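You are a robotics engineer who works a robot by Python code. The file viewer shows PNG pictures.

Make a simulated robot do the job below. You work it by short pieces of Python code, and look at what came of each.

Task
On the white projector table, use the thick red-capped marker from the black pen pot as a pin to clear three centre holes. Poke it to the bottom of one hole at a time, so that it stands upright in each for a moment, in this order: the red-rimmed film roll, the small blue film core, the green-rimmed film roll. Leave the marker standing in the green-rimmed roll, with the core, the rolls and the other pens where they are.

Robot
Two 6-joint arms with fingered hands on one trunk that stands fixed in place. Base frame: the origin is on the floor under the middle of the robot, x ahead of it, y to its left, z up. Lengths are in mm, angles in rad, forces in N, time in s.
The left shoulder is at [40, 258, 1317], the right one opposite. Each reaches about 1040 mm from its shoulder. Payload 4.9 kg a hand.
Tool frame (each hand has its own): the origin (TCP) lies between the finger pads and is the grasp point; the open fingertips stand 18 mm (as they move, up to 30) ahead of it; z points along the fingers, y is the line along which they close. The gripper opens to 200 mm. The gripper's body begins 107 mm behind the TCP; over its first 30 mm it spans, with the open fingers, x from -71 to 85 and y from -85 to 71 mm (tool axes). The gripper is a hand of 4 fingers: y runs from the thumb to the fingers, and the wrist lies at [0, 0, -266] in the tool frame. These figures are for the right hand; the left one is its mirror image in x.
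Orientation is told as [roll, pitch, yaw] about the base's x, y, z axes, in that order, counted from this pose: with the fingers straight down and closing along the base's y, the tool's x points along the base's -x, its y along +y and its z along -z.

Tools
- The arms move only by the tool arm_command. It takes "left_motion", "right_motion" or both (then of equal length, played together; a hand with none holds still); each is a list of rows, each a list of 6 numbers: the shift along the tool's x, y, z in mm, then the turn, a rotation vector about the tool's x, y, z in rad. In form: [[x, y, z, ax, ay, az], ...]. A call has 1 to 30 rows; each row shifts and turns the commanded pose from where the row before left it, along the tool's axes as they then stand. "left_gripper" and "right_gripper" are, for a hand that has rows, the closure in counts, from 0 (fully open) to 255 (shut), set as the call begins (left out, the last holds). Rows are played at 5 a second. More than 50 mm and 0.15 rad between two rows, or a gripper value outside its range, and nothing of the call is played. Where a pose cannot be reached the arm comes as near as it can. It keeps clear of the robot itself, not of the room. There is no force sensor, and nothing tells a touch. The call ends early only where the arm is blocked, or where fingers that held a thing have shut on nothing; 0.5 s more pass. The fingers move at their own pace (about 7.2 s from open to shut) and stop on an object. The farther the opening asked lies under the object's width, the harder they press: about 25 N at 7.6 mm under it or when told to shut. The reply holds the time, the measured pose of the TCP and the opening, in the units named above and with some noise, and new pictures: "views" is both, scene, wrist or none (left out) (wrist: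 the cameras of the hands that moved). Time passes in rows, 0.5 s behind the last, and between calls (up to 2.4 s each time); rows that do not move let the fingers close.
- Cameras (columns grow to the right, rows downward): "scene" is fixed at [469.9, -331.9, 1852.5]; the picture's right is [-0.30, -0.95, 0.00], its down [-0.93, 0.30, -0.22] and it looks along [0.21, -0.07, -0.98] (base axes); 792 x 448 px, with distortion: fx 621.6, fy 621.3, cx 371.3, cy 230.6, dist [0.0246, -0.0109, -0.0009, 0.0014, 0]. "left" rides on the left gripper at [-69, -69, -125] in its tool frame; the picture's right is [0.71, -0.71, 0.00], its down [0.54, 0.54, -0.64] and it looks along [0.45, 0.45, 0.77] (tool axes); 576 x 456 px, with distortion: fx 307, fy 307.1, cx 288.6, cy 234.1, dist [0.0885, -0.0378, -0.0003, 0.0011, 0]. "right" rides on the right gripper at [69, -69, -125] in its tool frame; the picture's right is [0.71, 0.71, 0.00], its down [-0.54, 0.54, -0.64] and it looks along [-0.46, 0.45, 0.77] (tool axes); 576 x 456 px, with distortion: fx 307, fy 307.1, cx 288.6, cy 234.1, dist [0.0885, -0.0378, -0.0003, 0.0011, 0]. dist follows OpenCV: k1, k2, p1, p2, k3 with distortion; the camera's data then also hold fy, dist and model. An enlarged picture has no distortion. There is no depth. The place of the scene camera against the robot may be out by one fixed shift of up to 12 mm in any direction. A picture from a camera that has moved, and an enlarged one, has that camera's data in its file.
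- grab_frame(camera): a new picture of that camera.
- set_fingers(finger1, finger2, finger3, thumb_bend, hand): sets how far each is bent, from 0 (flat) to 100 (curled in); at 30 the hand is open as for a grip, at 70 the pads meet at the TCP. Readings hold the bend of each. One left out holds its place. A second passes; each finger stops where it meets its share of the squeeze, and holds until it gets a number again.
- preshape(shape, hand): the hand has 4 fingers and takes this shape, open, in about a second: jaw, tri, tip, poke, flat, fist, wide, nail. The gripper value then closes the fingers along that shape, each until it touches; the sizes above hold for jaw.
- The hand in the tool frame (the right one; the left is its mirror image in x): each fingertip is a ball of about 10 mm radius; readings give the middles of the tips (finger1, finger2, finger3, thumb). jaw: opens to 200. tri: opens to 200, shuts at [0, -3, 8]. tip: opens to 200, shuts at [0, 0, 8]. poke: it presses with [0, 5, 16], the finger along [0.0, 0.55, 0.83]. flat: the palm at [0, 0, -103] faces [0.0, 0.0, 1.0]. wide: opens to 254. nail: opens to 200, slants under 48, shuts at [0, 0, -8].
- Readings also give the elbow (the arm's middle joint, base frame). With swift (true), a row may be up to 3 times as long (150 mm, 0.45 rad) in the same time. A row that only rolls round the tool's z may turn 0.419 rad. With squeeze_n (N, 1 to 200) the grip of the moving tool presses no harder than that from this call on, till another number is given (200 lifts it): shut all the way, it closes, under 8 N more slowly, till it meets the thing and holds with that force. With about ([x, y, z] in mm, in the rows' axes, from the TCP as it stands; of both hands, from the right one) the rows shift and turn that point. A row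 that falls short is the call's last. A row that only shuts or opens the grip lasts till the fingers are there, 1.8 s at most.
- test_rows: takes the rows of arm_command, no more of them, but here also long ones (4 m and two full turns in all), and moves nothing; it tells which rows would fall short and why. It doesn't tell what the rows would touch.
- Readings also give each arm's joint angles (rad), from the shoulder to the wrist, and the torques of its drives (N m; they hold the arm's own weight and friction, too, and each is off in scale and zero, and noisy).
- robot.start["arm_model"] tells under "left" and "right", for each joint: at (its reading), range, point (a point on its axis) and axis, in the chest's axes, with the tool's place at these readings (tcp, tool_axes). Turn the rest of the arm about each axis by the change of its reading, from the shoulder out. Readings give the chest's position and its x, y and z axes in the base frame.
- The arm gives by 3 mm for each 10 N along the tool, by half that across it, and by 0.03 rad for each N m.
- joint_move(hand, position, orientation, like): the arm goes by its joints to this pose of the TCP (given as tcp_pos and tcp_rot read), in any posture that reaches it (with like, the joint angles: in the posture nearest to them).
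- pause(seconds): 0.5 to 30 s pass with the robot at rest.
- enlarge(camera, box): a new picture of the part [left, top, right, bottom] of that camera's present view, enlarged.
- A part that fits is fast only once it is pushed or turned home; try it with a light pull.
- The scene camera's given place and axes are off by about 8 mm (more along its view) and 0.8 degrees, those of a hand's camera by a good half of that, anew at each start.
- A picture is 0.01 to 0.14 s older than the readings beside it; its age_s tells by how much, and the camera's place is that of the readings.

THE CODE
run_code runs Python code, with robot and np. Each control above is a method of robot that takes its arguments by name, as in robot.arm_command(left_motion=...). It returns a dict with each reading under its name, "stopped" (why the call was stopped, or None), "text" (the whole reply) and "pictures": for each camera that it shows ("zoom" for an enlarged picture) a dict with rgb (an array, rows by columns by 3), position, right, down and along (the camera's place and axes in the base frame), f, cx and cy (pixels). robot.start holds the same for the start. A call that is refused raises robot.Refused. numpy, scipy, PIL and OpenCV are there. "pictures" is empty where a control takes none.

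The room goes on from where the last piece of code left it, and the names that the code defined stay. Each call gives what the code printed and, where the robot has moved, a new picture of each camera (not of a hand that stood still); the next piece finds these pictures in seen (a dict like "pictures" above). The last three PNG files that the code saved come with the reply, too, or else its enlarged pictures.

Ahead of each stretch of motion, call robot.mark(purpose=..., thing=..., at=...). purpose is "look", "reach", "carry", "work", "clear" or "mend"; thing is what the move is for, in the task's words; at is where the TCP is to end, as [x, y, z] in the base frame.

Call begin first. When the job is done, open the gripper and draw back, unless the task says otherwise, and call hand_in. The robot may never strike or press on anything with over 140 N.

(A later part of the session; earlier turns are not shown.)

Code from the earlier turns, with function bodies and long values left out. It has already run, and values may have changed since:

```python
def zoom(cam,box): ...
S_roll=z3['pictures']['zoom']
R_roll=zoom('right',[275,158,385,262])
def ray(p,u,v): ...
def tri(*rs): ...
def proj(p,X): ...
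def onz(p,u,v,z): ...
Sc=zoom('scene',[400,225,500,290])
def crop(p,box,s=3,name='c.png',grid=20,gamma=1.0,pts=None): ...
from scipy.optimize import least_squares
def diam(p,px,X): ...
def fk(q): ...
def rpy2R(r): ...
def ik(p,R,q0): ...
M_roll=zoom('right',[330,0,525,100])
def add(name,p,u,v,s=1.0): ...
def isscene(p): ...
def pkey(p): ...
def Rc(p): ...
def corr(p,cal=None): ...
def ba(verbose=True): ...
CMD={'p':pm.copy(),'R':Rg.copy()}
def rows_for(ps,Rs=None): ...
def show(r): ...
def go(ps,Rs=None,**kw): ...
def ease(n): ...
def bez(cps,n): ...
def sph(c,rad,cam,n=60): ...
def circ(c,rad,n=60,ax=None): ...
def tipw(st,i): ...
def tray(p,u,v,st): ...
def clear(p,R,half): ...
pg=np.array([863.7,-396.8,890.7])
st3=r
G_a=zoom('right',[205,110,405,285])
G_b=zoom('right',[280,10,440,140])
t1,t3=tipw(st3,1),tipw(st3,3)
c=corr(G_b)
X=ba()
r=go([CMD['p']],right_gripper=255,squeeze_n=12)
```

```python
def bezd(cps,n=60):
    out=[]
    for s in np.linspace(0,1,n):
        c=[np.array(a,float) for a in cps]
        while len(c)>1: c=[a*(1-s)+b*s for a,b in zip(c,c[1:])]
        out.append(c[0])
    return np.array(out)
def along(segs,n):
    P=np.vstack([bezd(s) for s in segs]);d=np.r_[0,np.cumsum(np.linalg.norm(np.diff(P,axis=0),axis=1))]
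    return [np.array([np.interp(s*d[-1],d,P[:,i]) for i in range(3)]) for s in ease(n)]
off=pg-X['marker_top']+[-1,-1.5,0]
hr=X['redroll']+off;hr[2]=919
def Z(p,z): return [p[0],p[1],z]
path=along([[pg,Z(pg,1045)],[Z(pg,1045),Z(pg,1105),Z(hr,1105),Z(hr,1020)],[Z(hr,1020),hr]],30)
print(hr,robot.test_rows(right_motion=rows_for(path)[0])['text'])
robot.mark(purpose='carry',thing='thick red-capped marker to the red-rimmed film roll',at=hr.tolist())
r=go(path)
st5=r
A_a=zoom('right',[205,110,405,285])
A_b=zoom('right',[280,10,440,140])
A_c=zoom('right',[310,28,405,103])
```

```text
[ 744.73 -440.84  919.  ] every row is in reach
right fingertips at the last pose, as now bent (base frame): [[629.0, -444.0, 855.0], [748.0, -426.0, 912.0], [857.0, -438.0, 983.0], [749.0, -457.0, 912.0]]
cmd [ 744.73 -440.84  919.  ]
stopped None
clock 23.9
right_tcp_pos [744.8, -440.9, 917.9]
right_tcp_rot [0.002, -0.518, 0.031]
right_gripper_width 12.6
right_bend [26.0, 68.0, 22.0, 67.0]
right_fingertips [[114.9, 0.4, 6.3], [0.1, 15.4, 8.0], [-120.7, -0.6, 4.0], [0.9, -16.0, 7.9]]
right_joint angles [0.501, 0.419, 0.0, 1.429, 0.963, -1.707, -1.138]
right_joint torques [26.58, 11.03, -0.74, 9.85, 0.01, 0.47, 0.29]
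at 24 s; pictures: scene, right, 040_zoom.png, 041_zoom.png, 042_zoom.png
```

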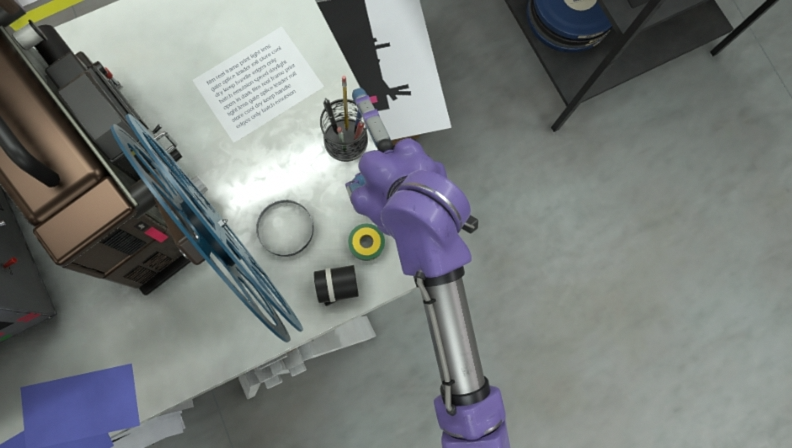

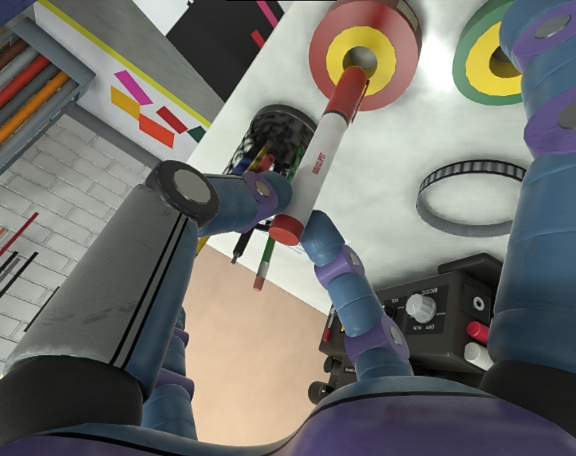

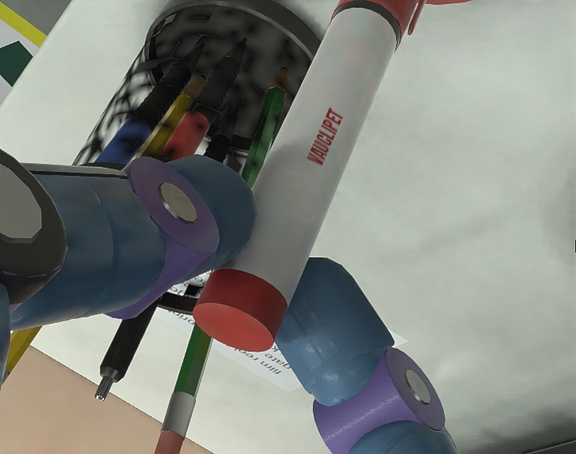

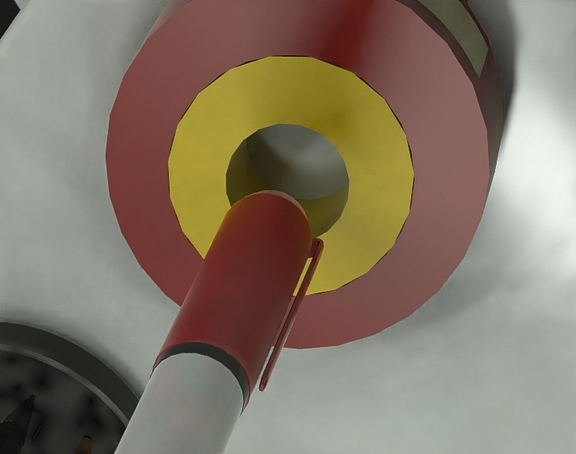

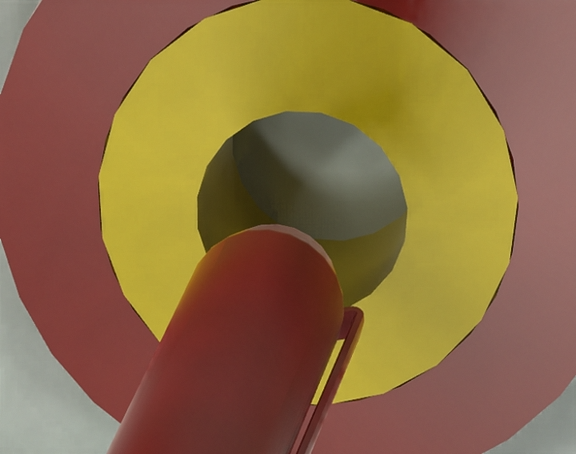

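```python
from scipy.ndimage import map_coordinates,gaussian_filter
def edge_snap(p,pts,nrm,w=6):
    im=gaussian_filter(p['rgb'].astype(float),(0.8,0.8,0));out=[];st=[]
    ts=np.arange(-w,w+.01,.25)
    for q,n in zip(pts,nrm):
        xy=q+ts[:,None]*n
        if xy.min()<1 or xy[:,0].max()>im.shape[1]-2 or xy[:,1].max()>im.shape[0]-2: out.append(q);st.append(0);continue
        v=np.stack([map_coordinates(im[...,k],[xy[:,1],xy[:,0]],order=1) for k in range(3)],1)
        g=np.linalg.norm(v[6:]-v[:-6],axis=1);i=g.argmax();out.append(q+ts[i+3]*n);st.append(g[i])
    return np.array(out),np.array(st)
def fit_circle(p,c0,r0,z,w=8,thr=12,it=3):
    c=corr(p);x=np.array([c0[0],c0[1],r0])
    for k in range(it):
        P=proj(c,circ([x[0],x[1],z],x[2],120));tg=np.roll(P,-1,0)-np.roll(P,1,0);N=np.c_[tg[:,1],-tg[:,0]];N/=np.linalg.norm(N,axis=1)[:,None]
        E,s=edge_snap(p,P,N,w if k==0 else 4);E=E[s>thr]
        W=np.array([onz(c,*e,z) for e in E])
        sol=least_squares(lambda x:np.hypot(W[:,0]-x[0],W[:,1]-x[1])-x[2],x,loss='cauchy',f_scale=.2);x=sol.x
    return x,len(E),np.median(np.abs(sol.fun))
for p in (A_b,A_c):
    for r0 in (12.5,24.3,38.5): print(r0,fit_circle(p,X['redroll'],r0,X['redroll'][2],w=12))
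for nm,p in (('S',S_roll),('R',R_roll),('M',M_roll)):
    for r0 in (12.5,24.3): print(nm,r0,fit_circle(p,X['redroll'],r0,X['redroll'][2],w=4))
crop(A_b,[100,100,380,454],3,'a.png',gamma=0.6)
crop(G_b,[100,100,380,454],3,'b.png',gamma=0.5)
```

```text
12.5 (array([ 750.67, -439.09,   12.57]), 90, np.float64(0.048240640269530566))
24.3 (array([ 750.7 , -439.12,   24.82]), 103, np.float64(0.08630894325616012))
38.5 (array([ 750.58, -439.18,   38.61]), 86, np.float64(0.060801442756339696))
12.5 (array([ 750.66, -439.04,   12.58]), 90, np.float64(0.03170200358900477))
24.3 (array([ 750.65, -439.06,   24.84]), 91, np.float64(0.06909127952573968))
38.5 (array([ 750.61, -439.11,   38.6 ]), 26, np.float64(0.047387445273347595))
S 12.5 (array([ 750.36, -438.85,   12.5 ]), 120, np.float64(0.002903197269010782))
S 24.3 (array([ 750.38, -438.88,   24.88]), 120, np.float64(0.11479077243514446))
R 12.5 (array([ 750.35, -438.94,   12.52]), 120, np.float64(0.003670131624255113))
R 24.3 (array([ 750.4 , -438.96,   24.88]), 120, np.float64(0.11461557034440162))
M 12.5 (array([ 750.67, -438.94,   12.56]), 120, np.float64(0.07316909032330088))
M 24.3 (array([ 750.72, -438.93,   24.84]), 120, np.float64(0.09254975435613666))
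at 24 s; pictures: a.png, b.png
```

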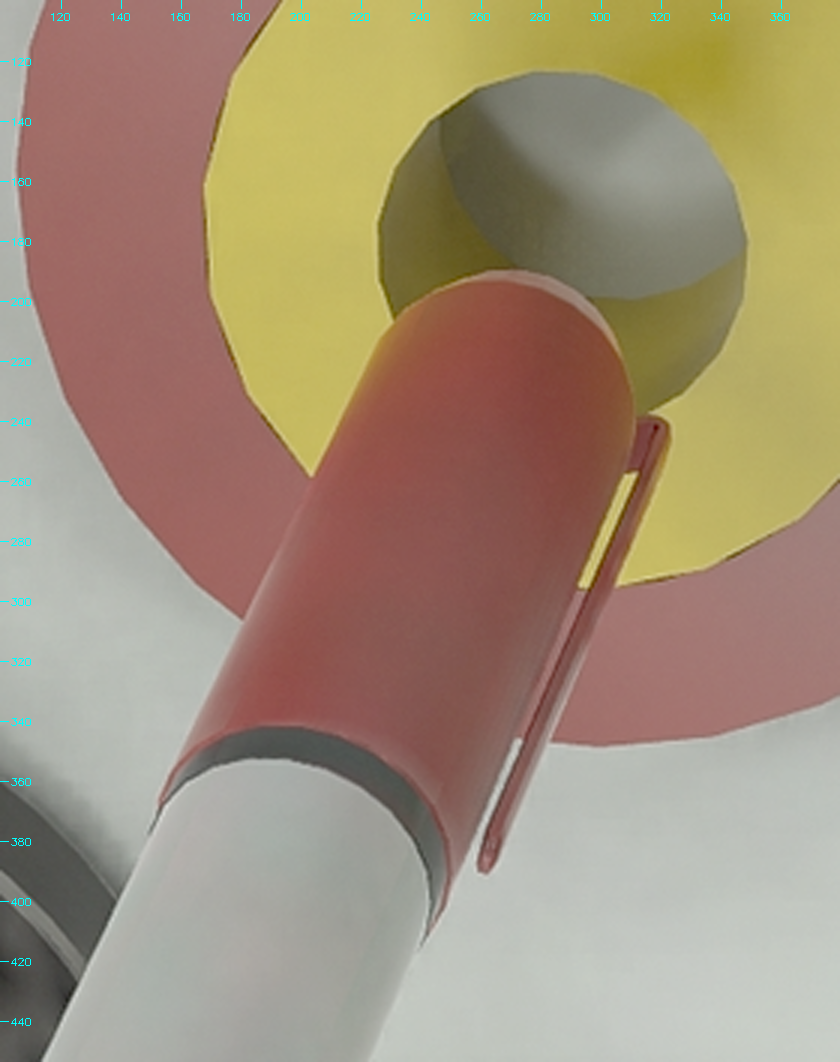

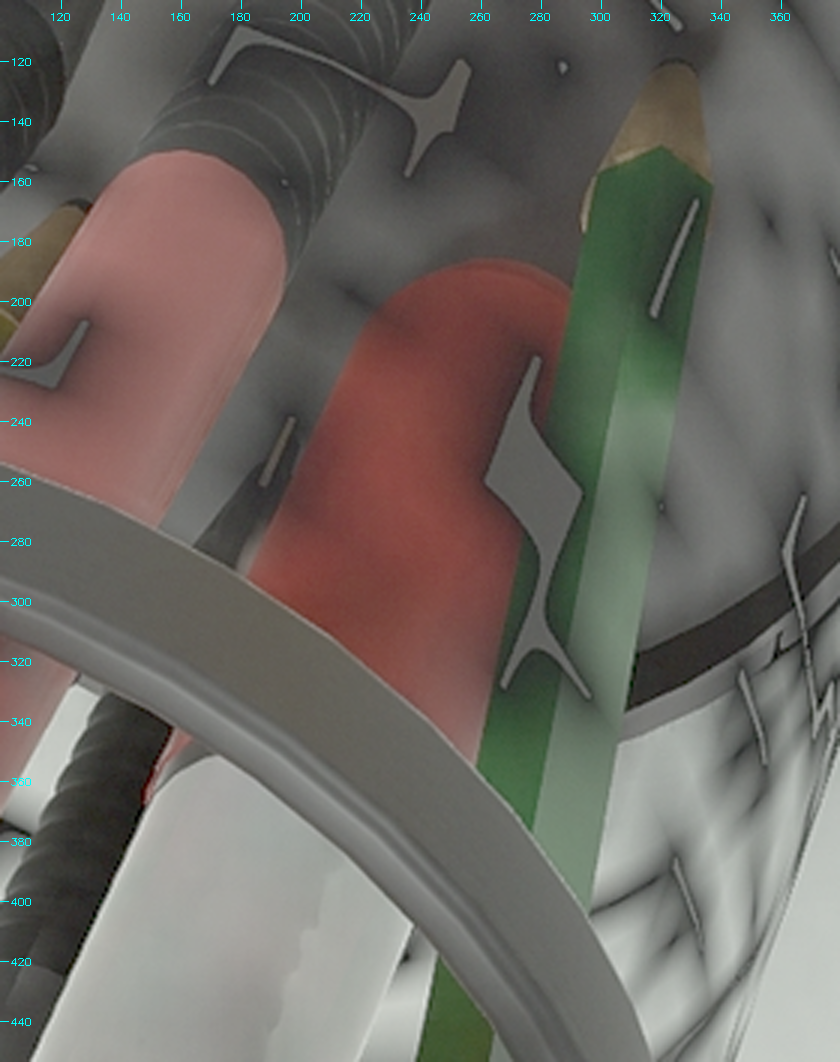

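```python
def circ_px(p,pts,z):
    c=corr(p);W=np.array([onz(c,*e,z) for e in pts])
    s=least_squares(lambda x:np.hypot(W[:,0]-x[0],W[:,1]-x[1])-x[2],np.r_[W[:,:2].mean(0)+[3,3],8]);return s.x
gb=[(222,210),(232,198),(245,190),(263,186),(278,188),(290,195)]
ab=[(226,213),(238,199),(252,192),(272,189),(288,193),(300,203),(308,220),(311,240)]
for z in (761,763,765,767,769): print('G',z,circ_px(G_b,gb,z))
print('Gtop',fit_circle(G_a,X['marker_top'],8.4,897.7,w=4))
# held: top circle, height from its radius
for z in (924,925,926): print('Atop',z,fit_circle(A_a,[749.7,-440.8],8.4,z,w=5))
for z in (790,792,794,796): print('A',z,circ_px(A_b,ab,z))
band=[(153,368),(160,360),(172,354),(188,352),(205,355),(222,364),(235,378),(242,395)]
for z in (833,836,839,842): print('band',z,circ_px(A_b,band,z))
for z in (756,757,758,759,760): print('hole bottom',z,circ_px(A_b,[(247,145),(250,160),(259,176),(272,188),(300,199),(320,198),(335,193),(347,185)],z))
for z in (796,799,802): print('clip',z,onz(corr(A_b),323,246,z))
```

```text
G 761 [ 870.91 -393.87    9.54]
G 763 [ 869.69 -394.62    9.45]
G 765 [ 868.46 -395.38    9.35]
G 767 [ 867.24 -396.13    9.26]
G 769 [ 866.02 -396.88    9.17]
Gtop (array([ 868.71, -395.87,    8.59]), 120, np.float64(0.04504513282397404))
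Atop 924 (array([ 752.2 , -439.45,    8.76]), 120, np.float64(0.05867657216613331))
Atop 925 (array([ 750.4 , -440.56,    8.63]), 120, np.float64(0.0625110667262394))
Atop 926 (array([ 748.61, -441.67,    8.5 ]), 120, np.float64(0.06082907078419453))
A 790 [ 750.09 -439.28    8.69]
A 792 [ 748.89 -440.04    8.6 ]
A 794 [ 747.69 -440.8     8.52]
A 796 [ 746.49 -441.55    8.43]
band 833 [ 754.26 -437.36    8.91]
band 836 [ 751.89 -438.84    8.74]
band 839 [ 749.53 -440.31    8.58]
band 842 [ 747.17 -441.79    8.41]
hole bottom 756 [ 751.41 -438.41   12.92]
hole bottom 757 [ 750.89 -438.74   12.87]
hole bottom 758 [ 750.37 -439.07   12.81]
hole bottom 759 [ 749.85 -439.4    12.76]
hole bottom 760 [ 749.33 -439.73   12.7 ]
clip 796 [ 739.2 -433.4  796. ]
clip 799 [ 737.51 -434.66  799.  ]
clip 802 [ 735.82 -435.92  802.  ]
at 24 s; pictures: none, as the robot has not moved
```

```python
p0=CMD['p'].copy();p1=p0+[2.6,0,0];p1[2]=885.0
robot.mark(purpose='work',thing='poke the marker into the red-rimmed film roll',at=p1.tolist())
path=along([[p0,Z(p1,914),Z(p1,908)],[Z(p1,908),p1]],10)
r=go(path+[p1]*5)
st6=r
B_a=zoom('right',[205,110,405,285])
B_b=zoom('right',[280,10,440,140])
```

```text
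cmd [ 747.33 -440.84  885.  ]
stopped None
clock 27.1
right_tcp_pos [747.2, -441.7, 886.8]
right_tcp_rot [0.002, -0.52, 0.031]
right_gripper_width 12.4
right_bend [26.0, 68.0, 25.0, 67.0]
right_fingertips [[114.9, 0.4, 6.3], [0.1, 15.4, 8.0], [-117.2, -0.2, 6.8], [0.9, -16.0, 7.9]]
right_joint angles [0.482, 0.4, 0.0, 1.375, 0.911, -1.616, -1.197]
right_joint torques [24.49, 11.06, -0.38, 7.79, 0.07, 0.1, 0.21]
at 27 s; pictures: scene, right, 045_zoom.png, 046_zoom.png
```

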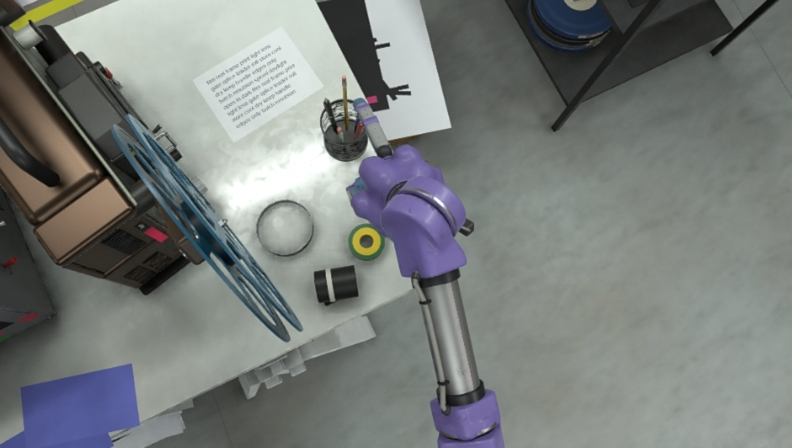

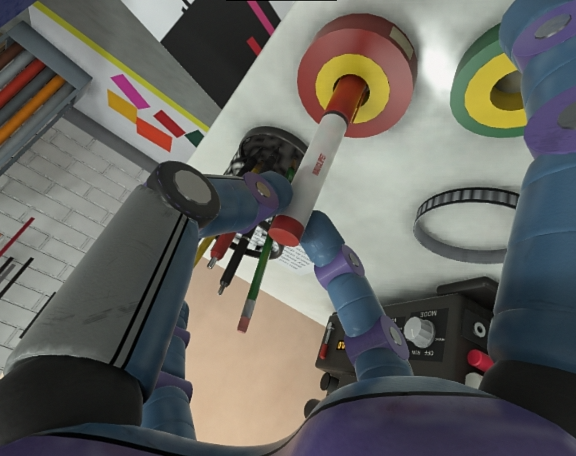

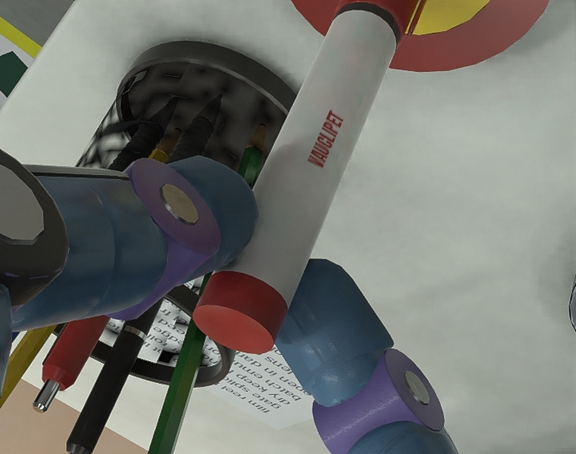

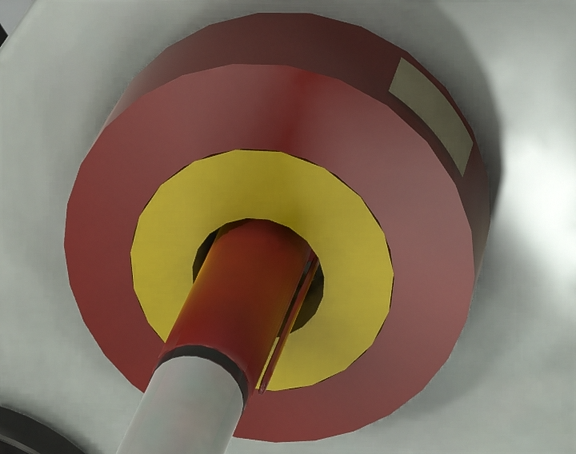

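```python
print('red roll now',fit_circle(B_b,X['redroll'],24.8,774,w=10))
for nm,p in (('S',S_roll),('R',R_roll),('Sc',Sc)): print('core',nm,fit_circle(p,X['core'],12.5,774,w=4))
for nm,p in (('S',S_roll),('R',R_roll),('M',M_roll)): print('green',nm,fit_circle(p,X['greenroll'],12.5,774,w=4))
offc=np.array([747.33,-440.4,0])-[750.4,-438.9,0]
p0=CMD['p'].copy();hc=X['core']+offc;hc[2]=917
path=along([[p0,Z(p0,915)],[Z(p0,915),Z(p0,945),Z(hc,945),Z(hc,920)],[Z(hc,920),hc]],16)
print(hc,robot.test_rows(right_motion=rows_for(path)[0])['text'])
robot.mark(purpose='carry',thing='thick red-capped marker to the small blue film core',at=hc.tolist())
r=go([p0]*2+path)
st7=r
C_a=zoom('right',[205,110,405,285])
C_b=zoom('right',[280,10,440,140])
```

```text
red roll now (array([ 749.51, -439.49,   24.86]), 107, np.float64(0.08743280054860847))
core S (array([ 631.82, -494.27,   12.52]), 120, np.float64(0.0030105214920190804))
core R (array([ 631.86, -494.21,   12.55]), 120, np.float64(0.006131518941995928))
core Sc (array([ 631.69, -494.28,   12.56]), 120, np.float64(0.06325466299843807))
green S (array([ 672.39, -389.32,   12.5 ]), 120, np.float64(0.008483155333738779))
green R (array([ 672.45, -389.26,   12.52]), 120, np.float64(0.002595184857006494))
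green M (array([ 672.67, -389.17,   12.56]), 120, np.float64(0.05923146496381104))
[ 628.44 -495.7   917.  ] every row is in reach
right fingertips at the last pose, as now bent (base frame): [[532.0, -499.0, 854.0], [632.0, -481.0, 910.0], [733.0, -493.0, 970.0], [633.0, -512.0, 910.0]]
cmd [ 628.44 -495.7   917.  ]
stopped None
clock 31.1
right_tcp_pos [628.5, -497.0, 918.1]
right_tcp_rot [0.002, -0.52, 0.031]
right_gripper_width 12.5
right_bend [26.0, 68.0, 26.0, 67.0]
right_fingertips [[114.9, 0.4, 6.3], [0.1, 15.4, 8.0], [-114.9, 0.0, 6.2], [0.9, -16.0, 7.9]]
right_joint angles [0.131, 0.819, 0.0, 1.754, 1.251, -1.557, -1.007]
right_joint torques [18.08, 18.84, -0.35, 6.29, 0.14, 0.42, 0.31]
at 31 s; pictures: scene, right, 050_zoom.png, 051_zoom.png
```

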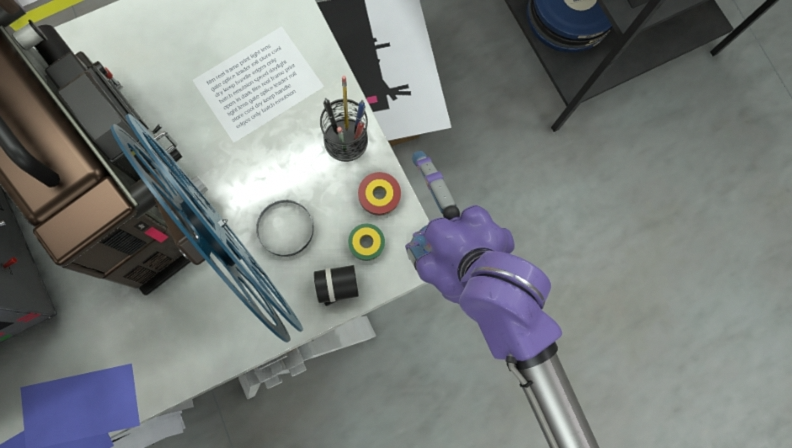

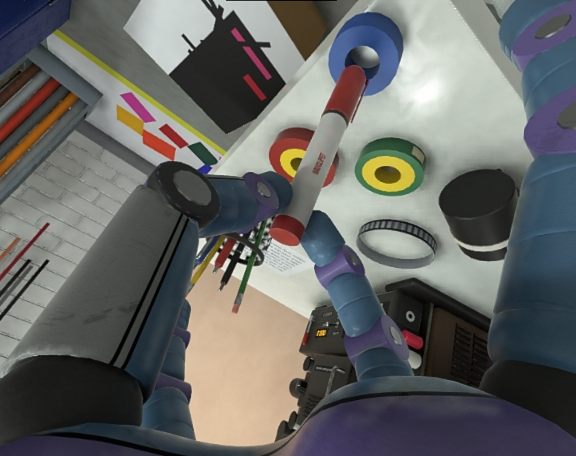

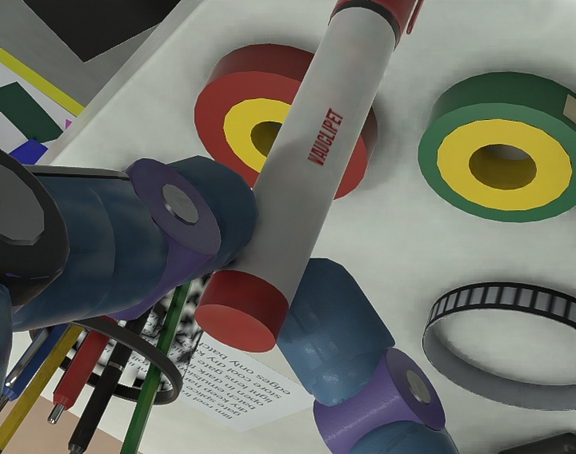

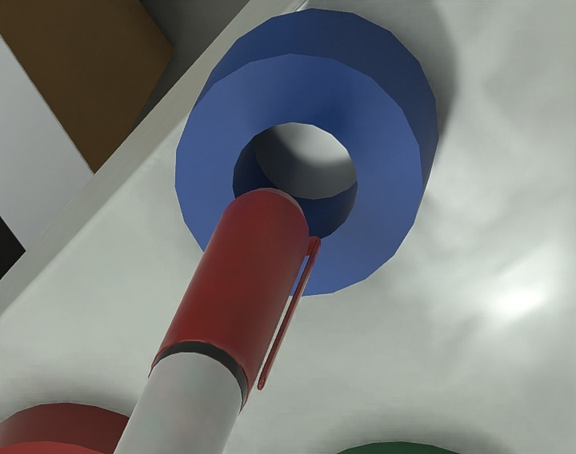

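```python
def marker_now(pa,pb,st):
    tp=np.array(st['right_tcp_pos']);zt=tp[2]+7.4
    x,_,_=fit_circle(pa,tp+[5.1,0,0],8.59,zt,w=5);cz=corr(pa)['position'][2]
    zt=cz-(cz-zt)*8.59/x[2];x,_,_=fit_circle(pa,x,8.59,zt,w=5)
    A=np.array(ab,float);N=A-[266,232];N/=np.linalg.norm(N,axis=1)[:,None]
    Bd=np.array(band,float);Nb=Bd-[195,398];Nb/=np.linalg.norm(Nb,axis=1)[:,None]
    Eb,_=edge_snap(pb,Bd[1:-1],Nb[1:-1],5);E,_=edge_snap(pb,A,N,4)
    def fx(E,z,rr):
        W=np.array([onz(corr(pb),*e,z) for e in E]);return least_squares(lambda c:np.hypot(W[:,0]-c[0],W[:,1]-c[1])-rr,x[:2],loss='cauchy',f_scale=.3).x
    b=fx(E,zt-134,8.6);print('top',x,zt,'band',fx(Eb,zt-86.3,8.59),'bottom',b,zt-134)
    return b
marker_now(A_a,A_b,st5)
b=marker_now(C_a,C_b,st7)
h=fit_circle(C_b,X['core'],12.5,774,w=8);print(h,fit_circle(C_b,X['core'],24.8,774,w=8))
print('green',fit_circle(C_a,X['greenroll'],24.8,774,w=8),'red',fit_circle(C_a,X['redroll'],24.8,774,w=8))
d=h[0][:2]+[1.3,-0.7]-b;print(d)
```

```text
top [ 749.81 -440.93    8.59] 925.3329024829114 band [ 749.41 -440.14] bottom [ 749.3  -439.62] 791.3329024829114
top [ 633.64 -494.79    8.59] 925.1808848419354 band [ 633.12 -494.87] bottom [ 633.16 -494.79] 791.1808848419354
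(array([ 632.86, -492.84,   12.66]), 88, np.float64(0.04906052235959102)) (array([ 632.88, -492.82,   25.04]), 104, np.float64(0.08422045784968724))
green (array([ 674.09, -387.4 ,   25.02]), 114, np.float64(0.10604581631658405)) red (array([ 752.55, -437.55,   25.03]), 70, np.float64(0.11586771368532922))
[1.   1.25]
at 31 s; pictures: none, as the robot has not moved
```

```python
print(C_b['position'],C_a['position'],np.array(st7['right_tcp_pos'])+rpy2R(st7['right_tcp_rot'])@[69,-69,-125])
p0=CMD['p'].copy();p1=p0+[0.3,0.8,0];p1[2]=885.0
robot.mark(purpose='work',thing='poke the marker into the small blue film core',at=p1.tolist())
path=along([[p0,Z(p1,913),Z(p1,908)],[Z(p1,908),p1]],10)
r=go(path+[p1]*7)
st8=r
D_a=zoom('right',[205,110,405,285])
D_b=zoom('right',[280,10,440,140])
```

```text
[ 507.8 -569.3  992.3] [ 507.8 -569.3  992.3] [ 508.78 -570.    992.17]
cmd [ 628.74 -494.9   885.  ]
stopped None
clock 34.6
right_tcp_pos [629.5, -493.9, 886.7]
right_tcp_rot [0.002, -0.52, 0.031]
right_gripper_width 12.4
right_bend [26.0, 68.0, 26.0, 67.0]
right_fingertips [[114.9, 0.4, 6.3], [0.1, 15.4, 8.0], [-114.9, 0.0, 6.2], [0.9, -16.0, 7.9]]
right_joint angles [0.11, 0.77, 0.0, 1.719, 1.187, -1.504, -1.058]
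right_joint torques [17.24, 17.29, -1.36, 5.48, -0.02, 0.08, 0.28]
at 35 s; pictures: scene, right, 054_zoom.png, 055_zoom.png
```

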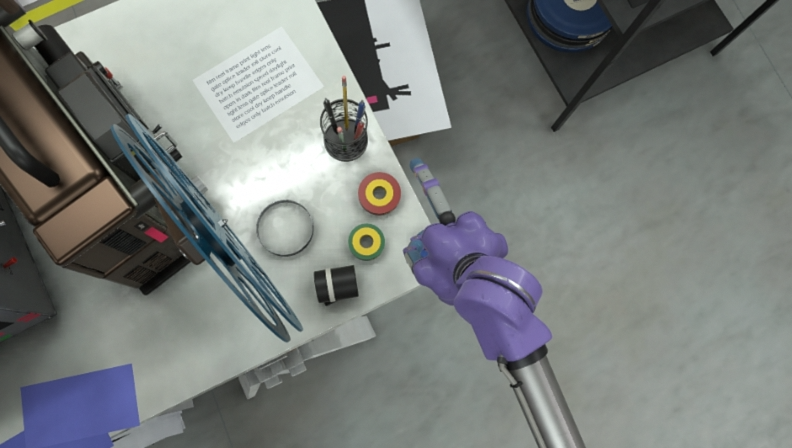

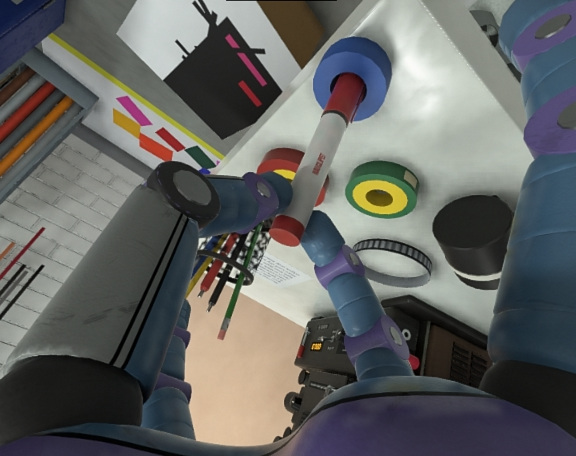

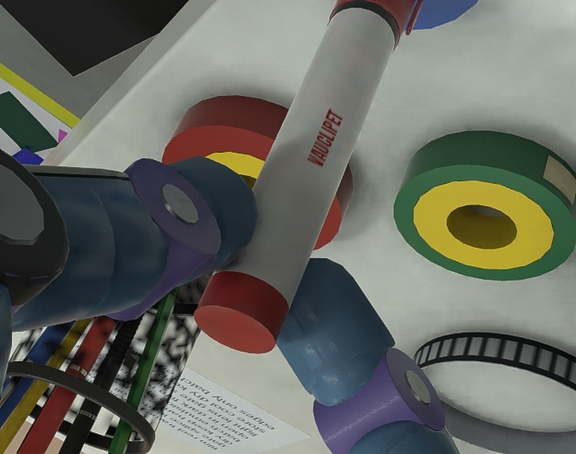

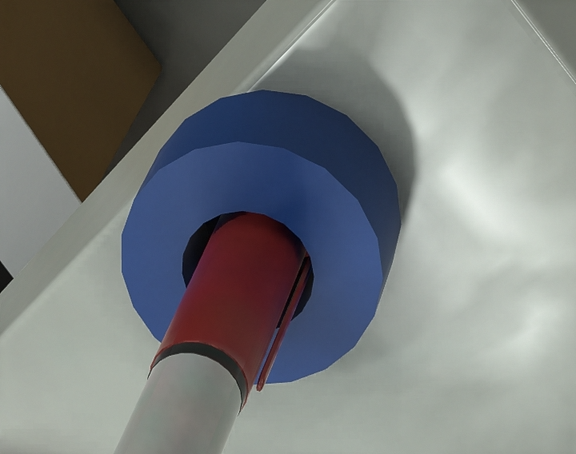

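```python
print('core now',fit_circle(D_b,X['core'],24.8,774,w=10),'green',fit_circle(D_a,X['greenroll'],24.8,774,w=8))
p0=CMD['p'].copy();hg=np.array([672.5-3.3,-389.25-1.6,917])
path=along([[p0,Z(p0,915)],[Z(p0,915),Z(p0,942),Z(hg,942),Z(hg,920)],[Z(hg,920),hg]],16)
print(hg,robot.test_rows(right_motion=rows_for(path)[0])['text'])
robot.mark(purpose='carry',thing='thick red-capped marker to the green-rimmed film roll',at=hg.tolist())
r=go(path)
st9=r
E_a=zoom('right',[205,110,405,285])
E_b=zoom('right',[280,10,440,140])
b=marker_now(E_a,E_b,st9)
h=fit_circle(E_b,X['greenroll'],12.5,774,w=8);print(h,fit_circle(E_b,X['greenroll'],24.8,774,w=8))
d=h[0][:2]+[1.3,-0.7]-b;print(d)
print(E_b['position']-rpy2R(st9['right_tcp_rot'])@[69,-69,-125])
```

```text
core now (array([ 633.65, -493.36,   25.02]), 105, np.float64(0.089624003943932)) green (array([ 674.83, -387.97,   25.03]), 120, np.float64(0.10280868405760835))
[ 669.2  -390.85  917.  ] every row is in reach
right fingertips at the last pose, as now bent (base frame): [[573.0, -394.0, 854.0], [673.0, -376.0, 910.0], [772.0, -388.0, 969.0], [674.0, -407.0, 910.0]]
cmd [ 669.2  -390.85  917.  ]
stopped None
clock 38.2
right_tcp_pos [669.0, -390.0, 916.8]
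right_tcp_rot [0.002, -0.52, 0.031]
right_gripper_width 12.4
right_bend [26.0, 68.0, 26.0, 67.0]
right_fingertips [[114.9, 0.4, 6.3], [0.1, 15.4, 8.0], [-114.9, 0.0, 6.2], [0.9, -16.0, 7.9]]
right_joint angles [0.284, 0.426, 0.0, 1.756, 1.004, -1.817, -0.953]
right_joint torques [22.54, 10.47, -0.78, 8.07, -0.07, 0.44, 0.2]
top [ 674.94 -388.81    8.59] 923.1551044840048 band [ 673.54 -390.33] bottom [ 673.81 -389.88] 789.1551044840048
(array([ 671.58, -389.45,   12.59]), 87, np.float64(0.048030776523320995)) (array([ 671.61, -389.46,   24.85]), 103, np.float64(0.08225048711722849))
[-0.93 -0.27]
[ 667.92 -391.2   917.23]
at 38 s; pictures: scene, right, 059_zoom.png, 060_zoom.png
```

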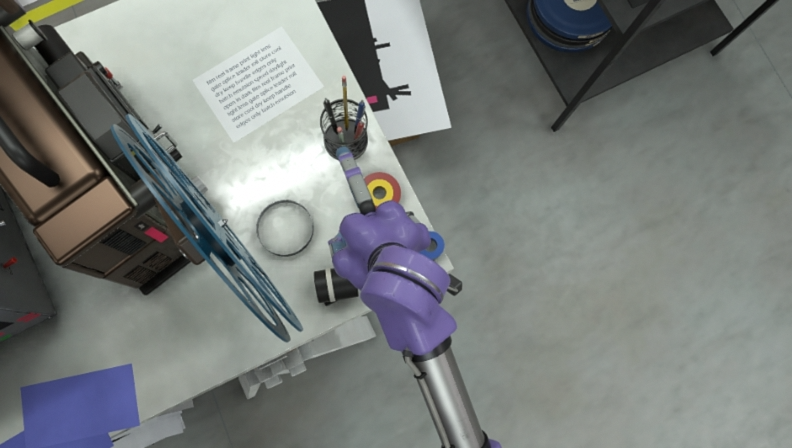

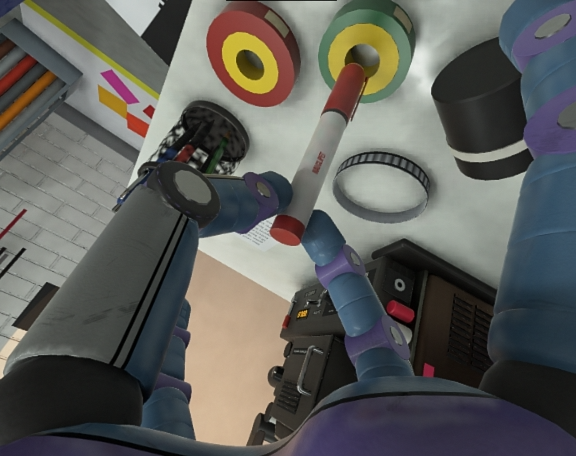

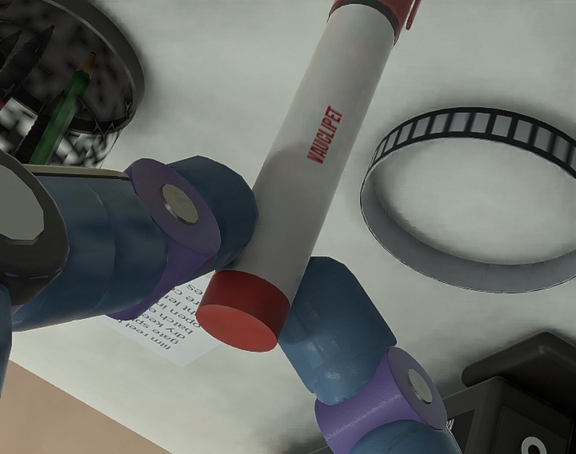

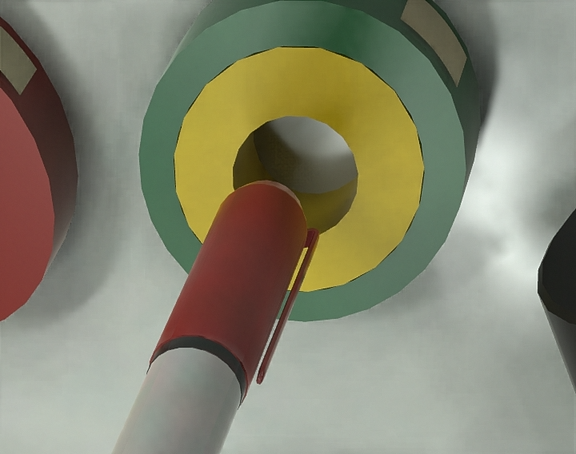

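```python
ab0,band0=list(ab),list(band)
ab=(np.array(ab0)+[-4.5,-8]).tolist();band=(np.array(band0)+[-2.5,-5]).tolist()
b=marker_now(E_a,E_b,st9)
print(h[0][:2]+[1.3,-0.7]-b)
E_a2=zoom('right',[245,190,340,265]);E_b2=zoom('right',[280,10,440,140])
b2=marker_now(E_a2,E_b2,st9);h2=fit_circle(E_b2,X['greenroll'],24.8,774,w=8);print(h2,h2[0][:2]+[1.3,-0.7]-b2)
c=corr(E_b2)
crop(E_b2,[130,90,390,420],3,'a.png',gamma=.7,pts=np.vstack([proj(c,circ([b2[0],b2[1],789.5],8.6)),proj(c,circ([b2[0],b2[1],774],8.9))]))
```

```text
top [ 674.94 -388.81    8.59] 923.1551044840048 band [ 673.55 -390.43] bottom [ 673.15 -390.96] 789.1551044840048
[-0.27  0.8 ]
top [ 674.77 -388.82    8.59] 923.3297332257479 band [ 673.42 -390.51] bottom [ 673.05 -391.02] 789.3297332257479
(array([ 671.61, -389.46,   24.85]), 103, np.float64(0.0814344458059928)) [-0.15  0.86]
at 38 s; pictures: a.png
```

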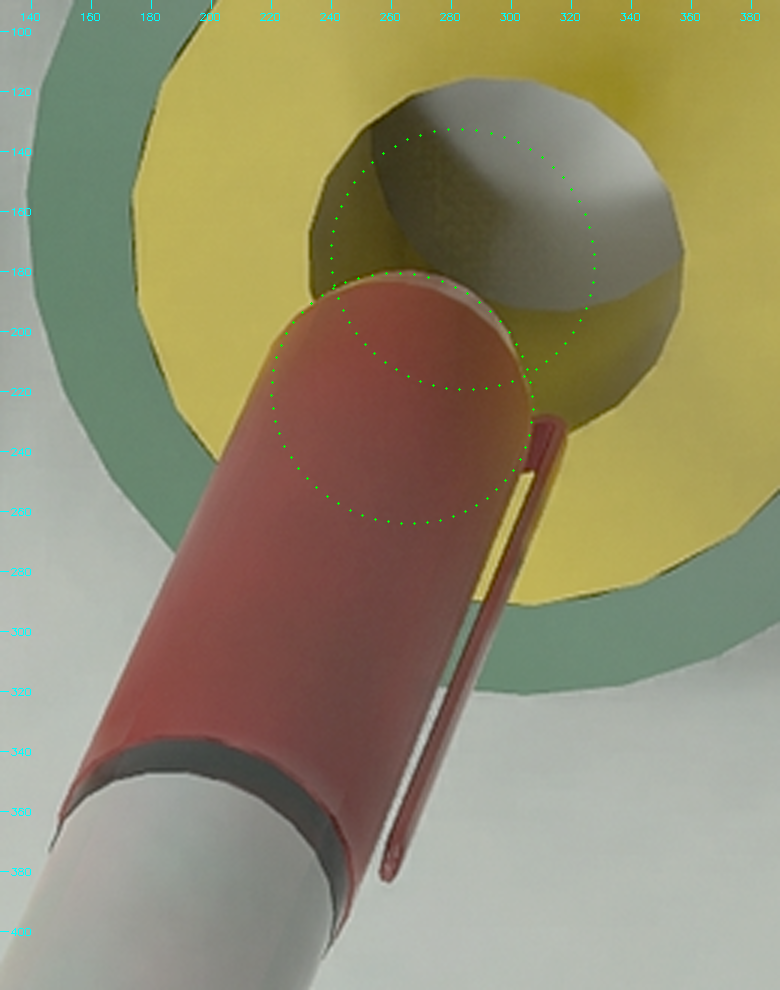

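```python
p0=CMD['p'].copy();p1=p0+[0.0,0.9,0];p1[2]=885.5
robot.mark(purpose='work',thing='poke the marker into the green-rimmed film roll',at=p1.tolist())
path=along([[p0,Z(p1,913),Z(p1,908)],[Z(p1,908),p1]],10)
r=go(path+[p1]*3)
st10=r
F_a=zoom('right',[205,110,405,285])
F_b=zoom('right',[280,10,440,140])
marker_now(F_a,F_b,st10);print(fit_circle(F_b,X['greenroll'],24.8,774,w=10))
```

```text
cmd [ 669.2  -389.95  885.5 ]
stopped None
clock 40.9
right_tcp_pos [669.5, -390.7, 886.5]
right_tcp_rot [0.001, -0.524, 0.034]
right_gripper_width 12.5
right_bend [26.0, 68.0, 26.0, 67.0]
right_fingertips [[114.9, 0.4, 6.3], [0.1, 15.4, 8.0], [-114.9, 0.0, 6.2], [-0.1, -14.5, 7.7]]
right_joint angles [0.251, 0.407, 0.0, 1.719, 0.942, -1.726, -1.014]
right_joint torques [19.27, 10.44, -0.71, 7.49, 0.14, 0.06, 0.18]
top [ 676.22 -389.44    8.6 ] 893.1408026042487 band [ 675.1  -390.44] bottom [ 675.   -391.73] 759.1408026042487
(array([ 673.81, -389.31,   24.94]), 106, np.float64(0.08622760374752048))
at 41 s; pictures: scene, right, 065_zoom.png, 066_zoom.png
```

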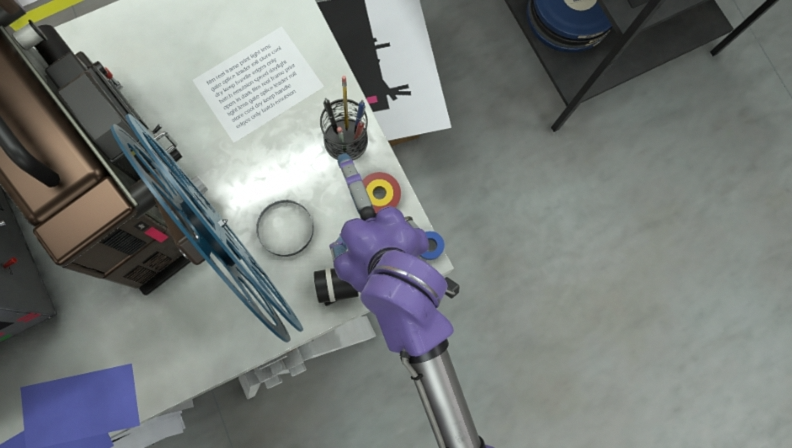

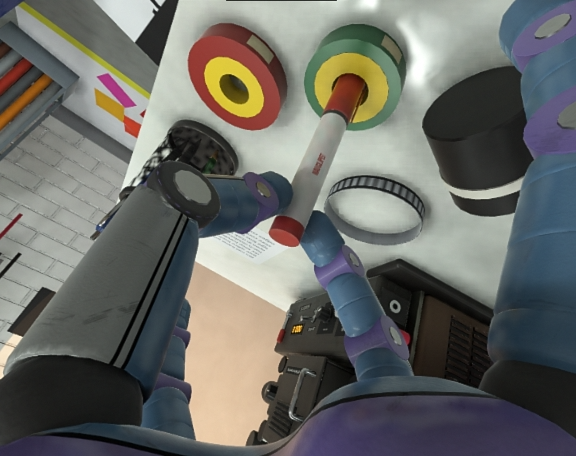

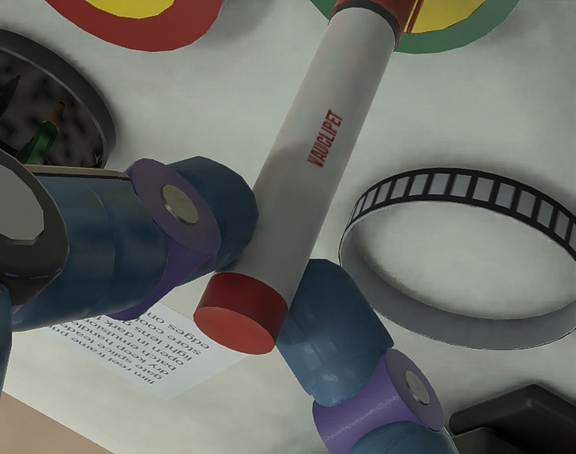

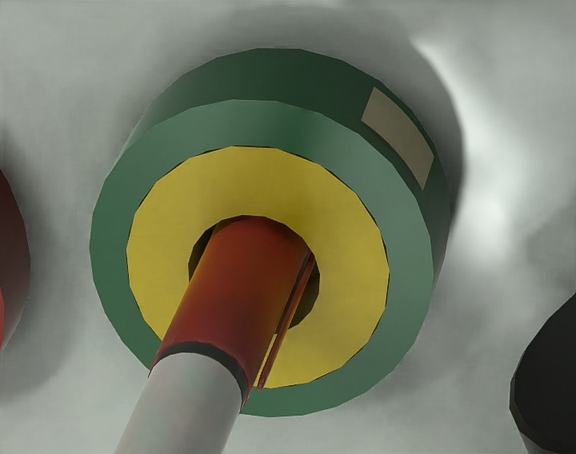

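```python
p0=CMD['p'].copy();pe=np.array([610,-480,1020.])
robot.mark(purpose='clear',thing='thick red-capped marker',at=pe.tolist())
path=bez([p0,p0+[-25,0,100],pe],22)
print(robot.test_rows(right_motion=rows_for(path)[0])['text'])
r=go([p0],right_gripper=200)
if r['right_gripper_width']>32 and not r['stopped']:
    r=go(path,right_gripper=0)
Z1=zoom('scene',[335,160,455,275])
Z2=zoom('scene',[300,70,400,145])
```

```text
every row is in reach
right fingertips at the last pose, as now bent (base frame): [[513.0, -483.0, 957.0], [613.0, -465.0, 1013.0], [712.0, -477.0, 1072.0], [614.0, -495.0, 1013.0]]
cmd [ 669.2  -389.95  885.5 ]
stopped None
clock 42.4
right_tcp_pos [669.9, -390.6, 885.1]
right_tcp_rot [0.002, -0.52, 0.031]
right_gripper_width 44.9
right_bend [0.0, 61.0, 0.0, 61.0]
right_fingertips [[142.0, 0.4, -9.9], [-0.1, 31.2, 7.7], [-145.3, 0.0, -12.1], [0.4, -32.2, 7.7]]
right_joint angles [0.251, 0.407, 0.0, 1.717, 0.941, -1.724, -1.014]
right_joint torques [22.23, 10.79, -0.64, 8.53, 0.0, 0.29, 0.24]
cmd [ 610. -480. 1020.]
stopped None
clock 47.1
right_tcp_pos [610.8, -479.7, 1020.6]
right_tcp_rot [0.002, -0.525, 0.03]
right_gripper_width 198.6
right_bend [0.0, 30.0, 0.0, 31.0]
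right_fingertips [[146.5, 0.4, -12.6], [-0.4, 109.8, 8.3], [-146.2, 0.6, -13.0], [0.2, -110.0, 8.1]]
right_joint angles [0.185, 0.995, 0.0, 1.916, 1.466, -1.716, -0.784]
right_joint torques [17.77, 19.19, -0.21, 3.35, -0.28, 0.26, 0.19]
at 47 s; pictures: scene, right, 071_zoom.png, 072_zoom.png
```

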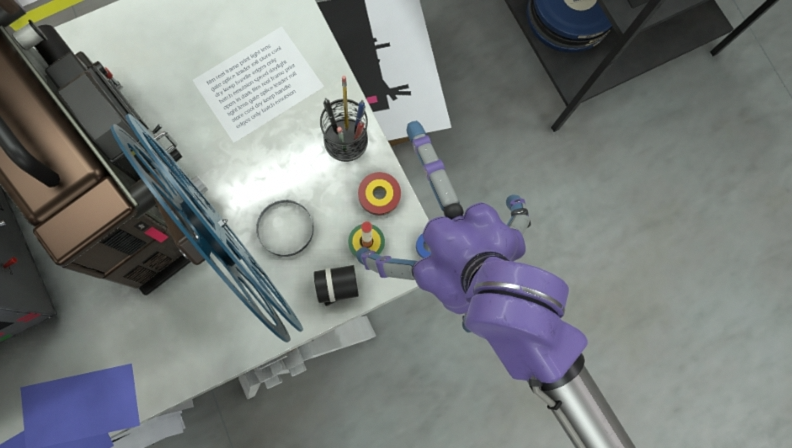

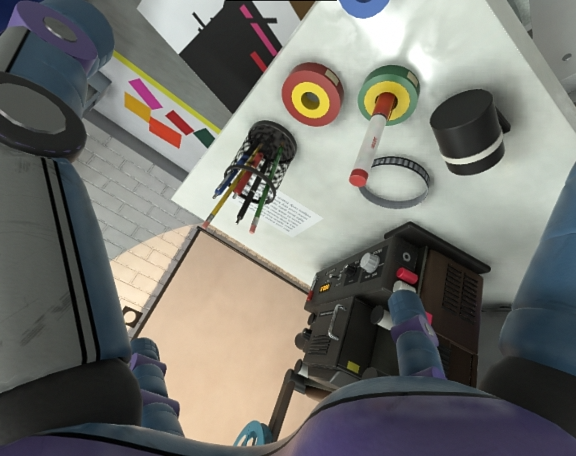

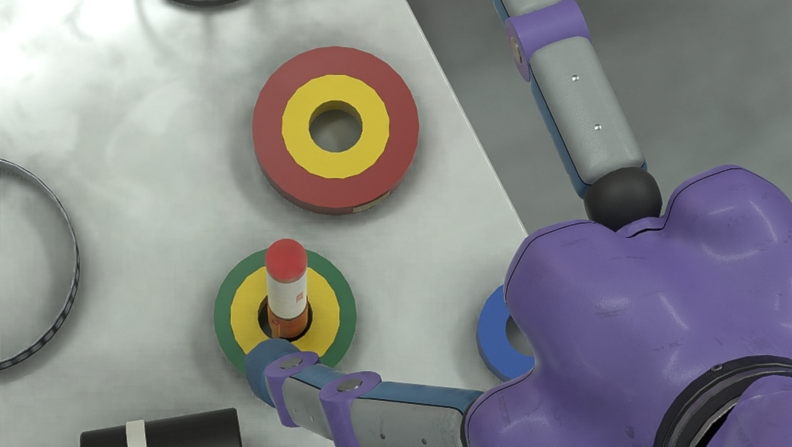

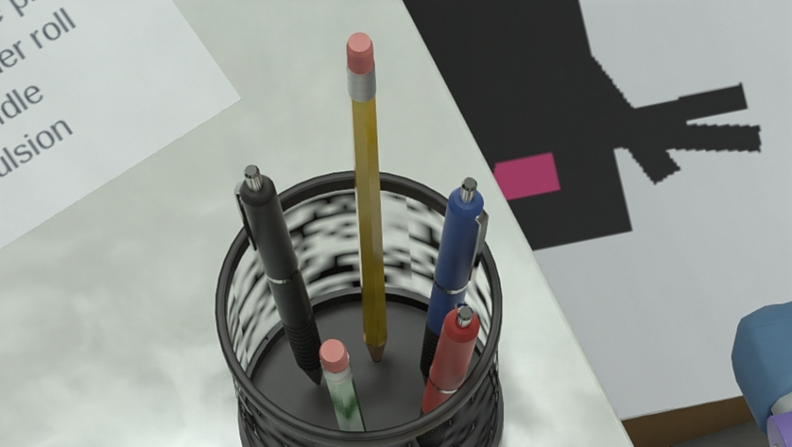

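```python
rr=seen['right']
top,e=tri(ray(corr(Z1),286,257),ray(corr(rr),357,180));print('marker top',top,e[0])
Z3=zoom('right',[320,55,440,195])
```

```text
marker top [ 673.65 -391.3   892.25] [ 0.31 -0.24  0.08]
at 47 s; pictures: 074_zoom.png
```

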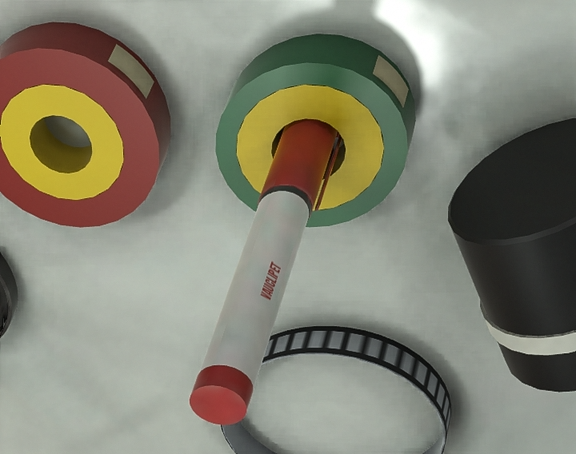

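Request:
hand_in()

```text
Handed in.
```

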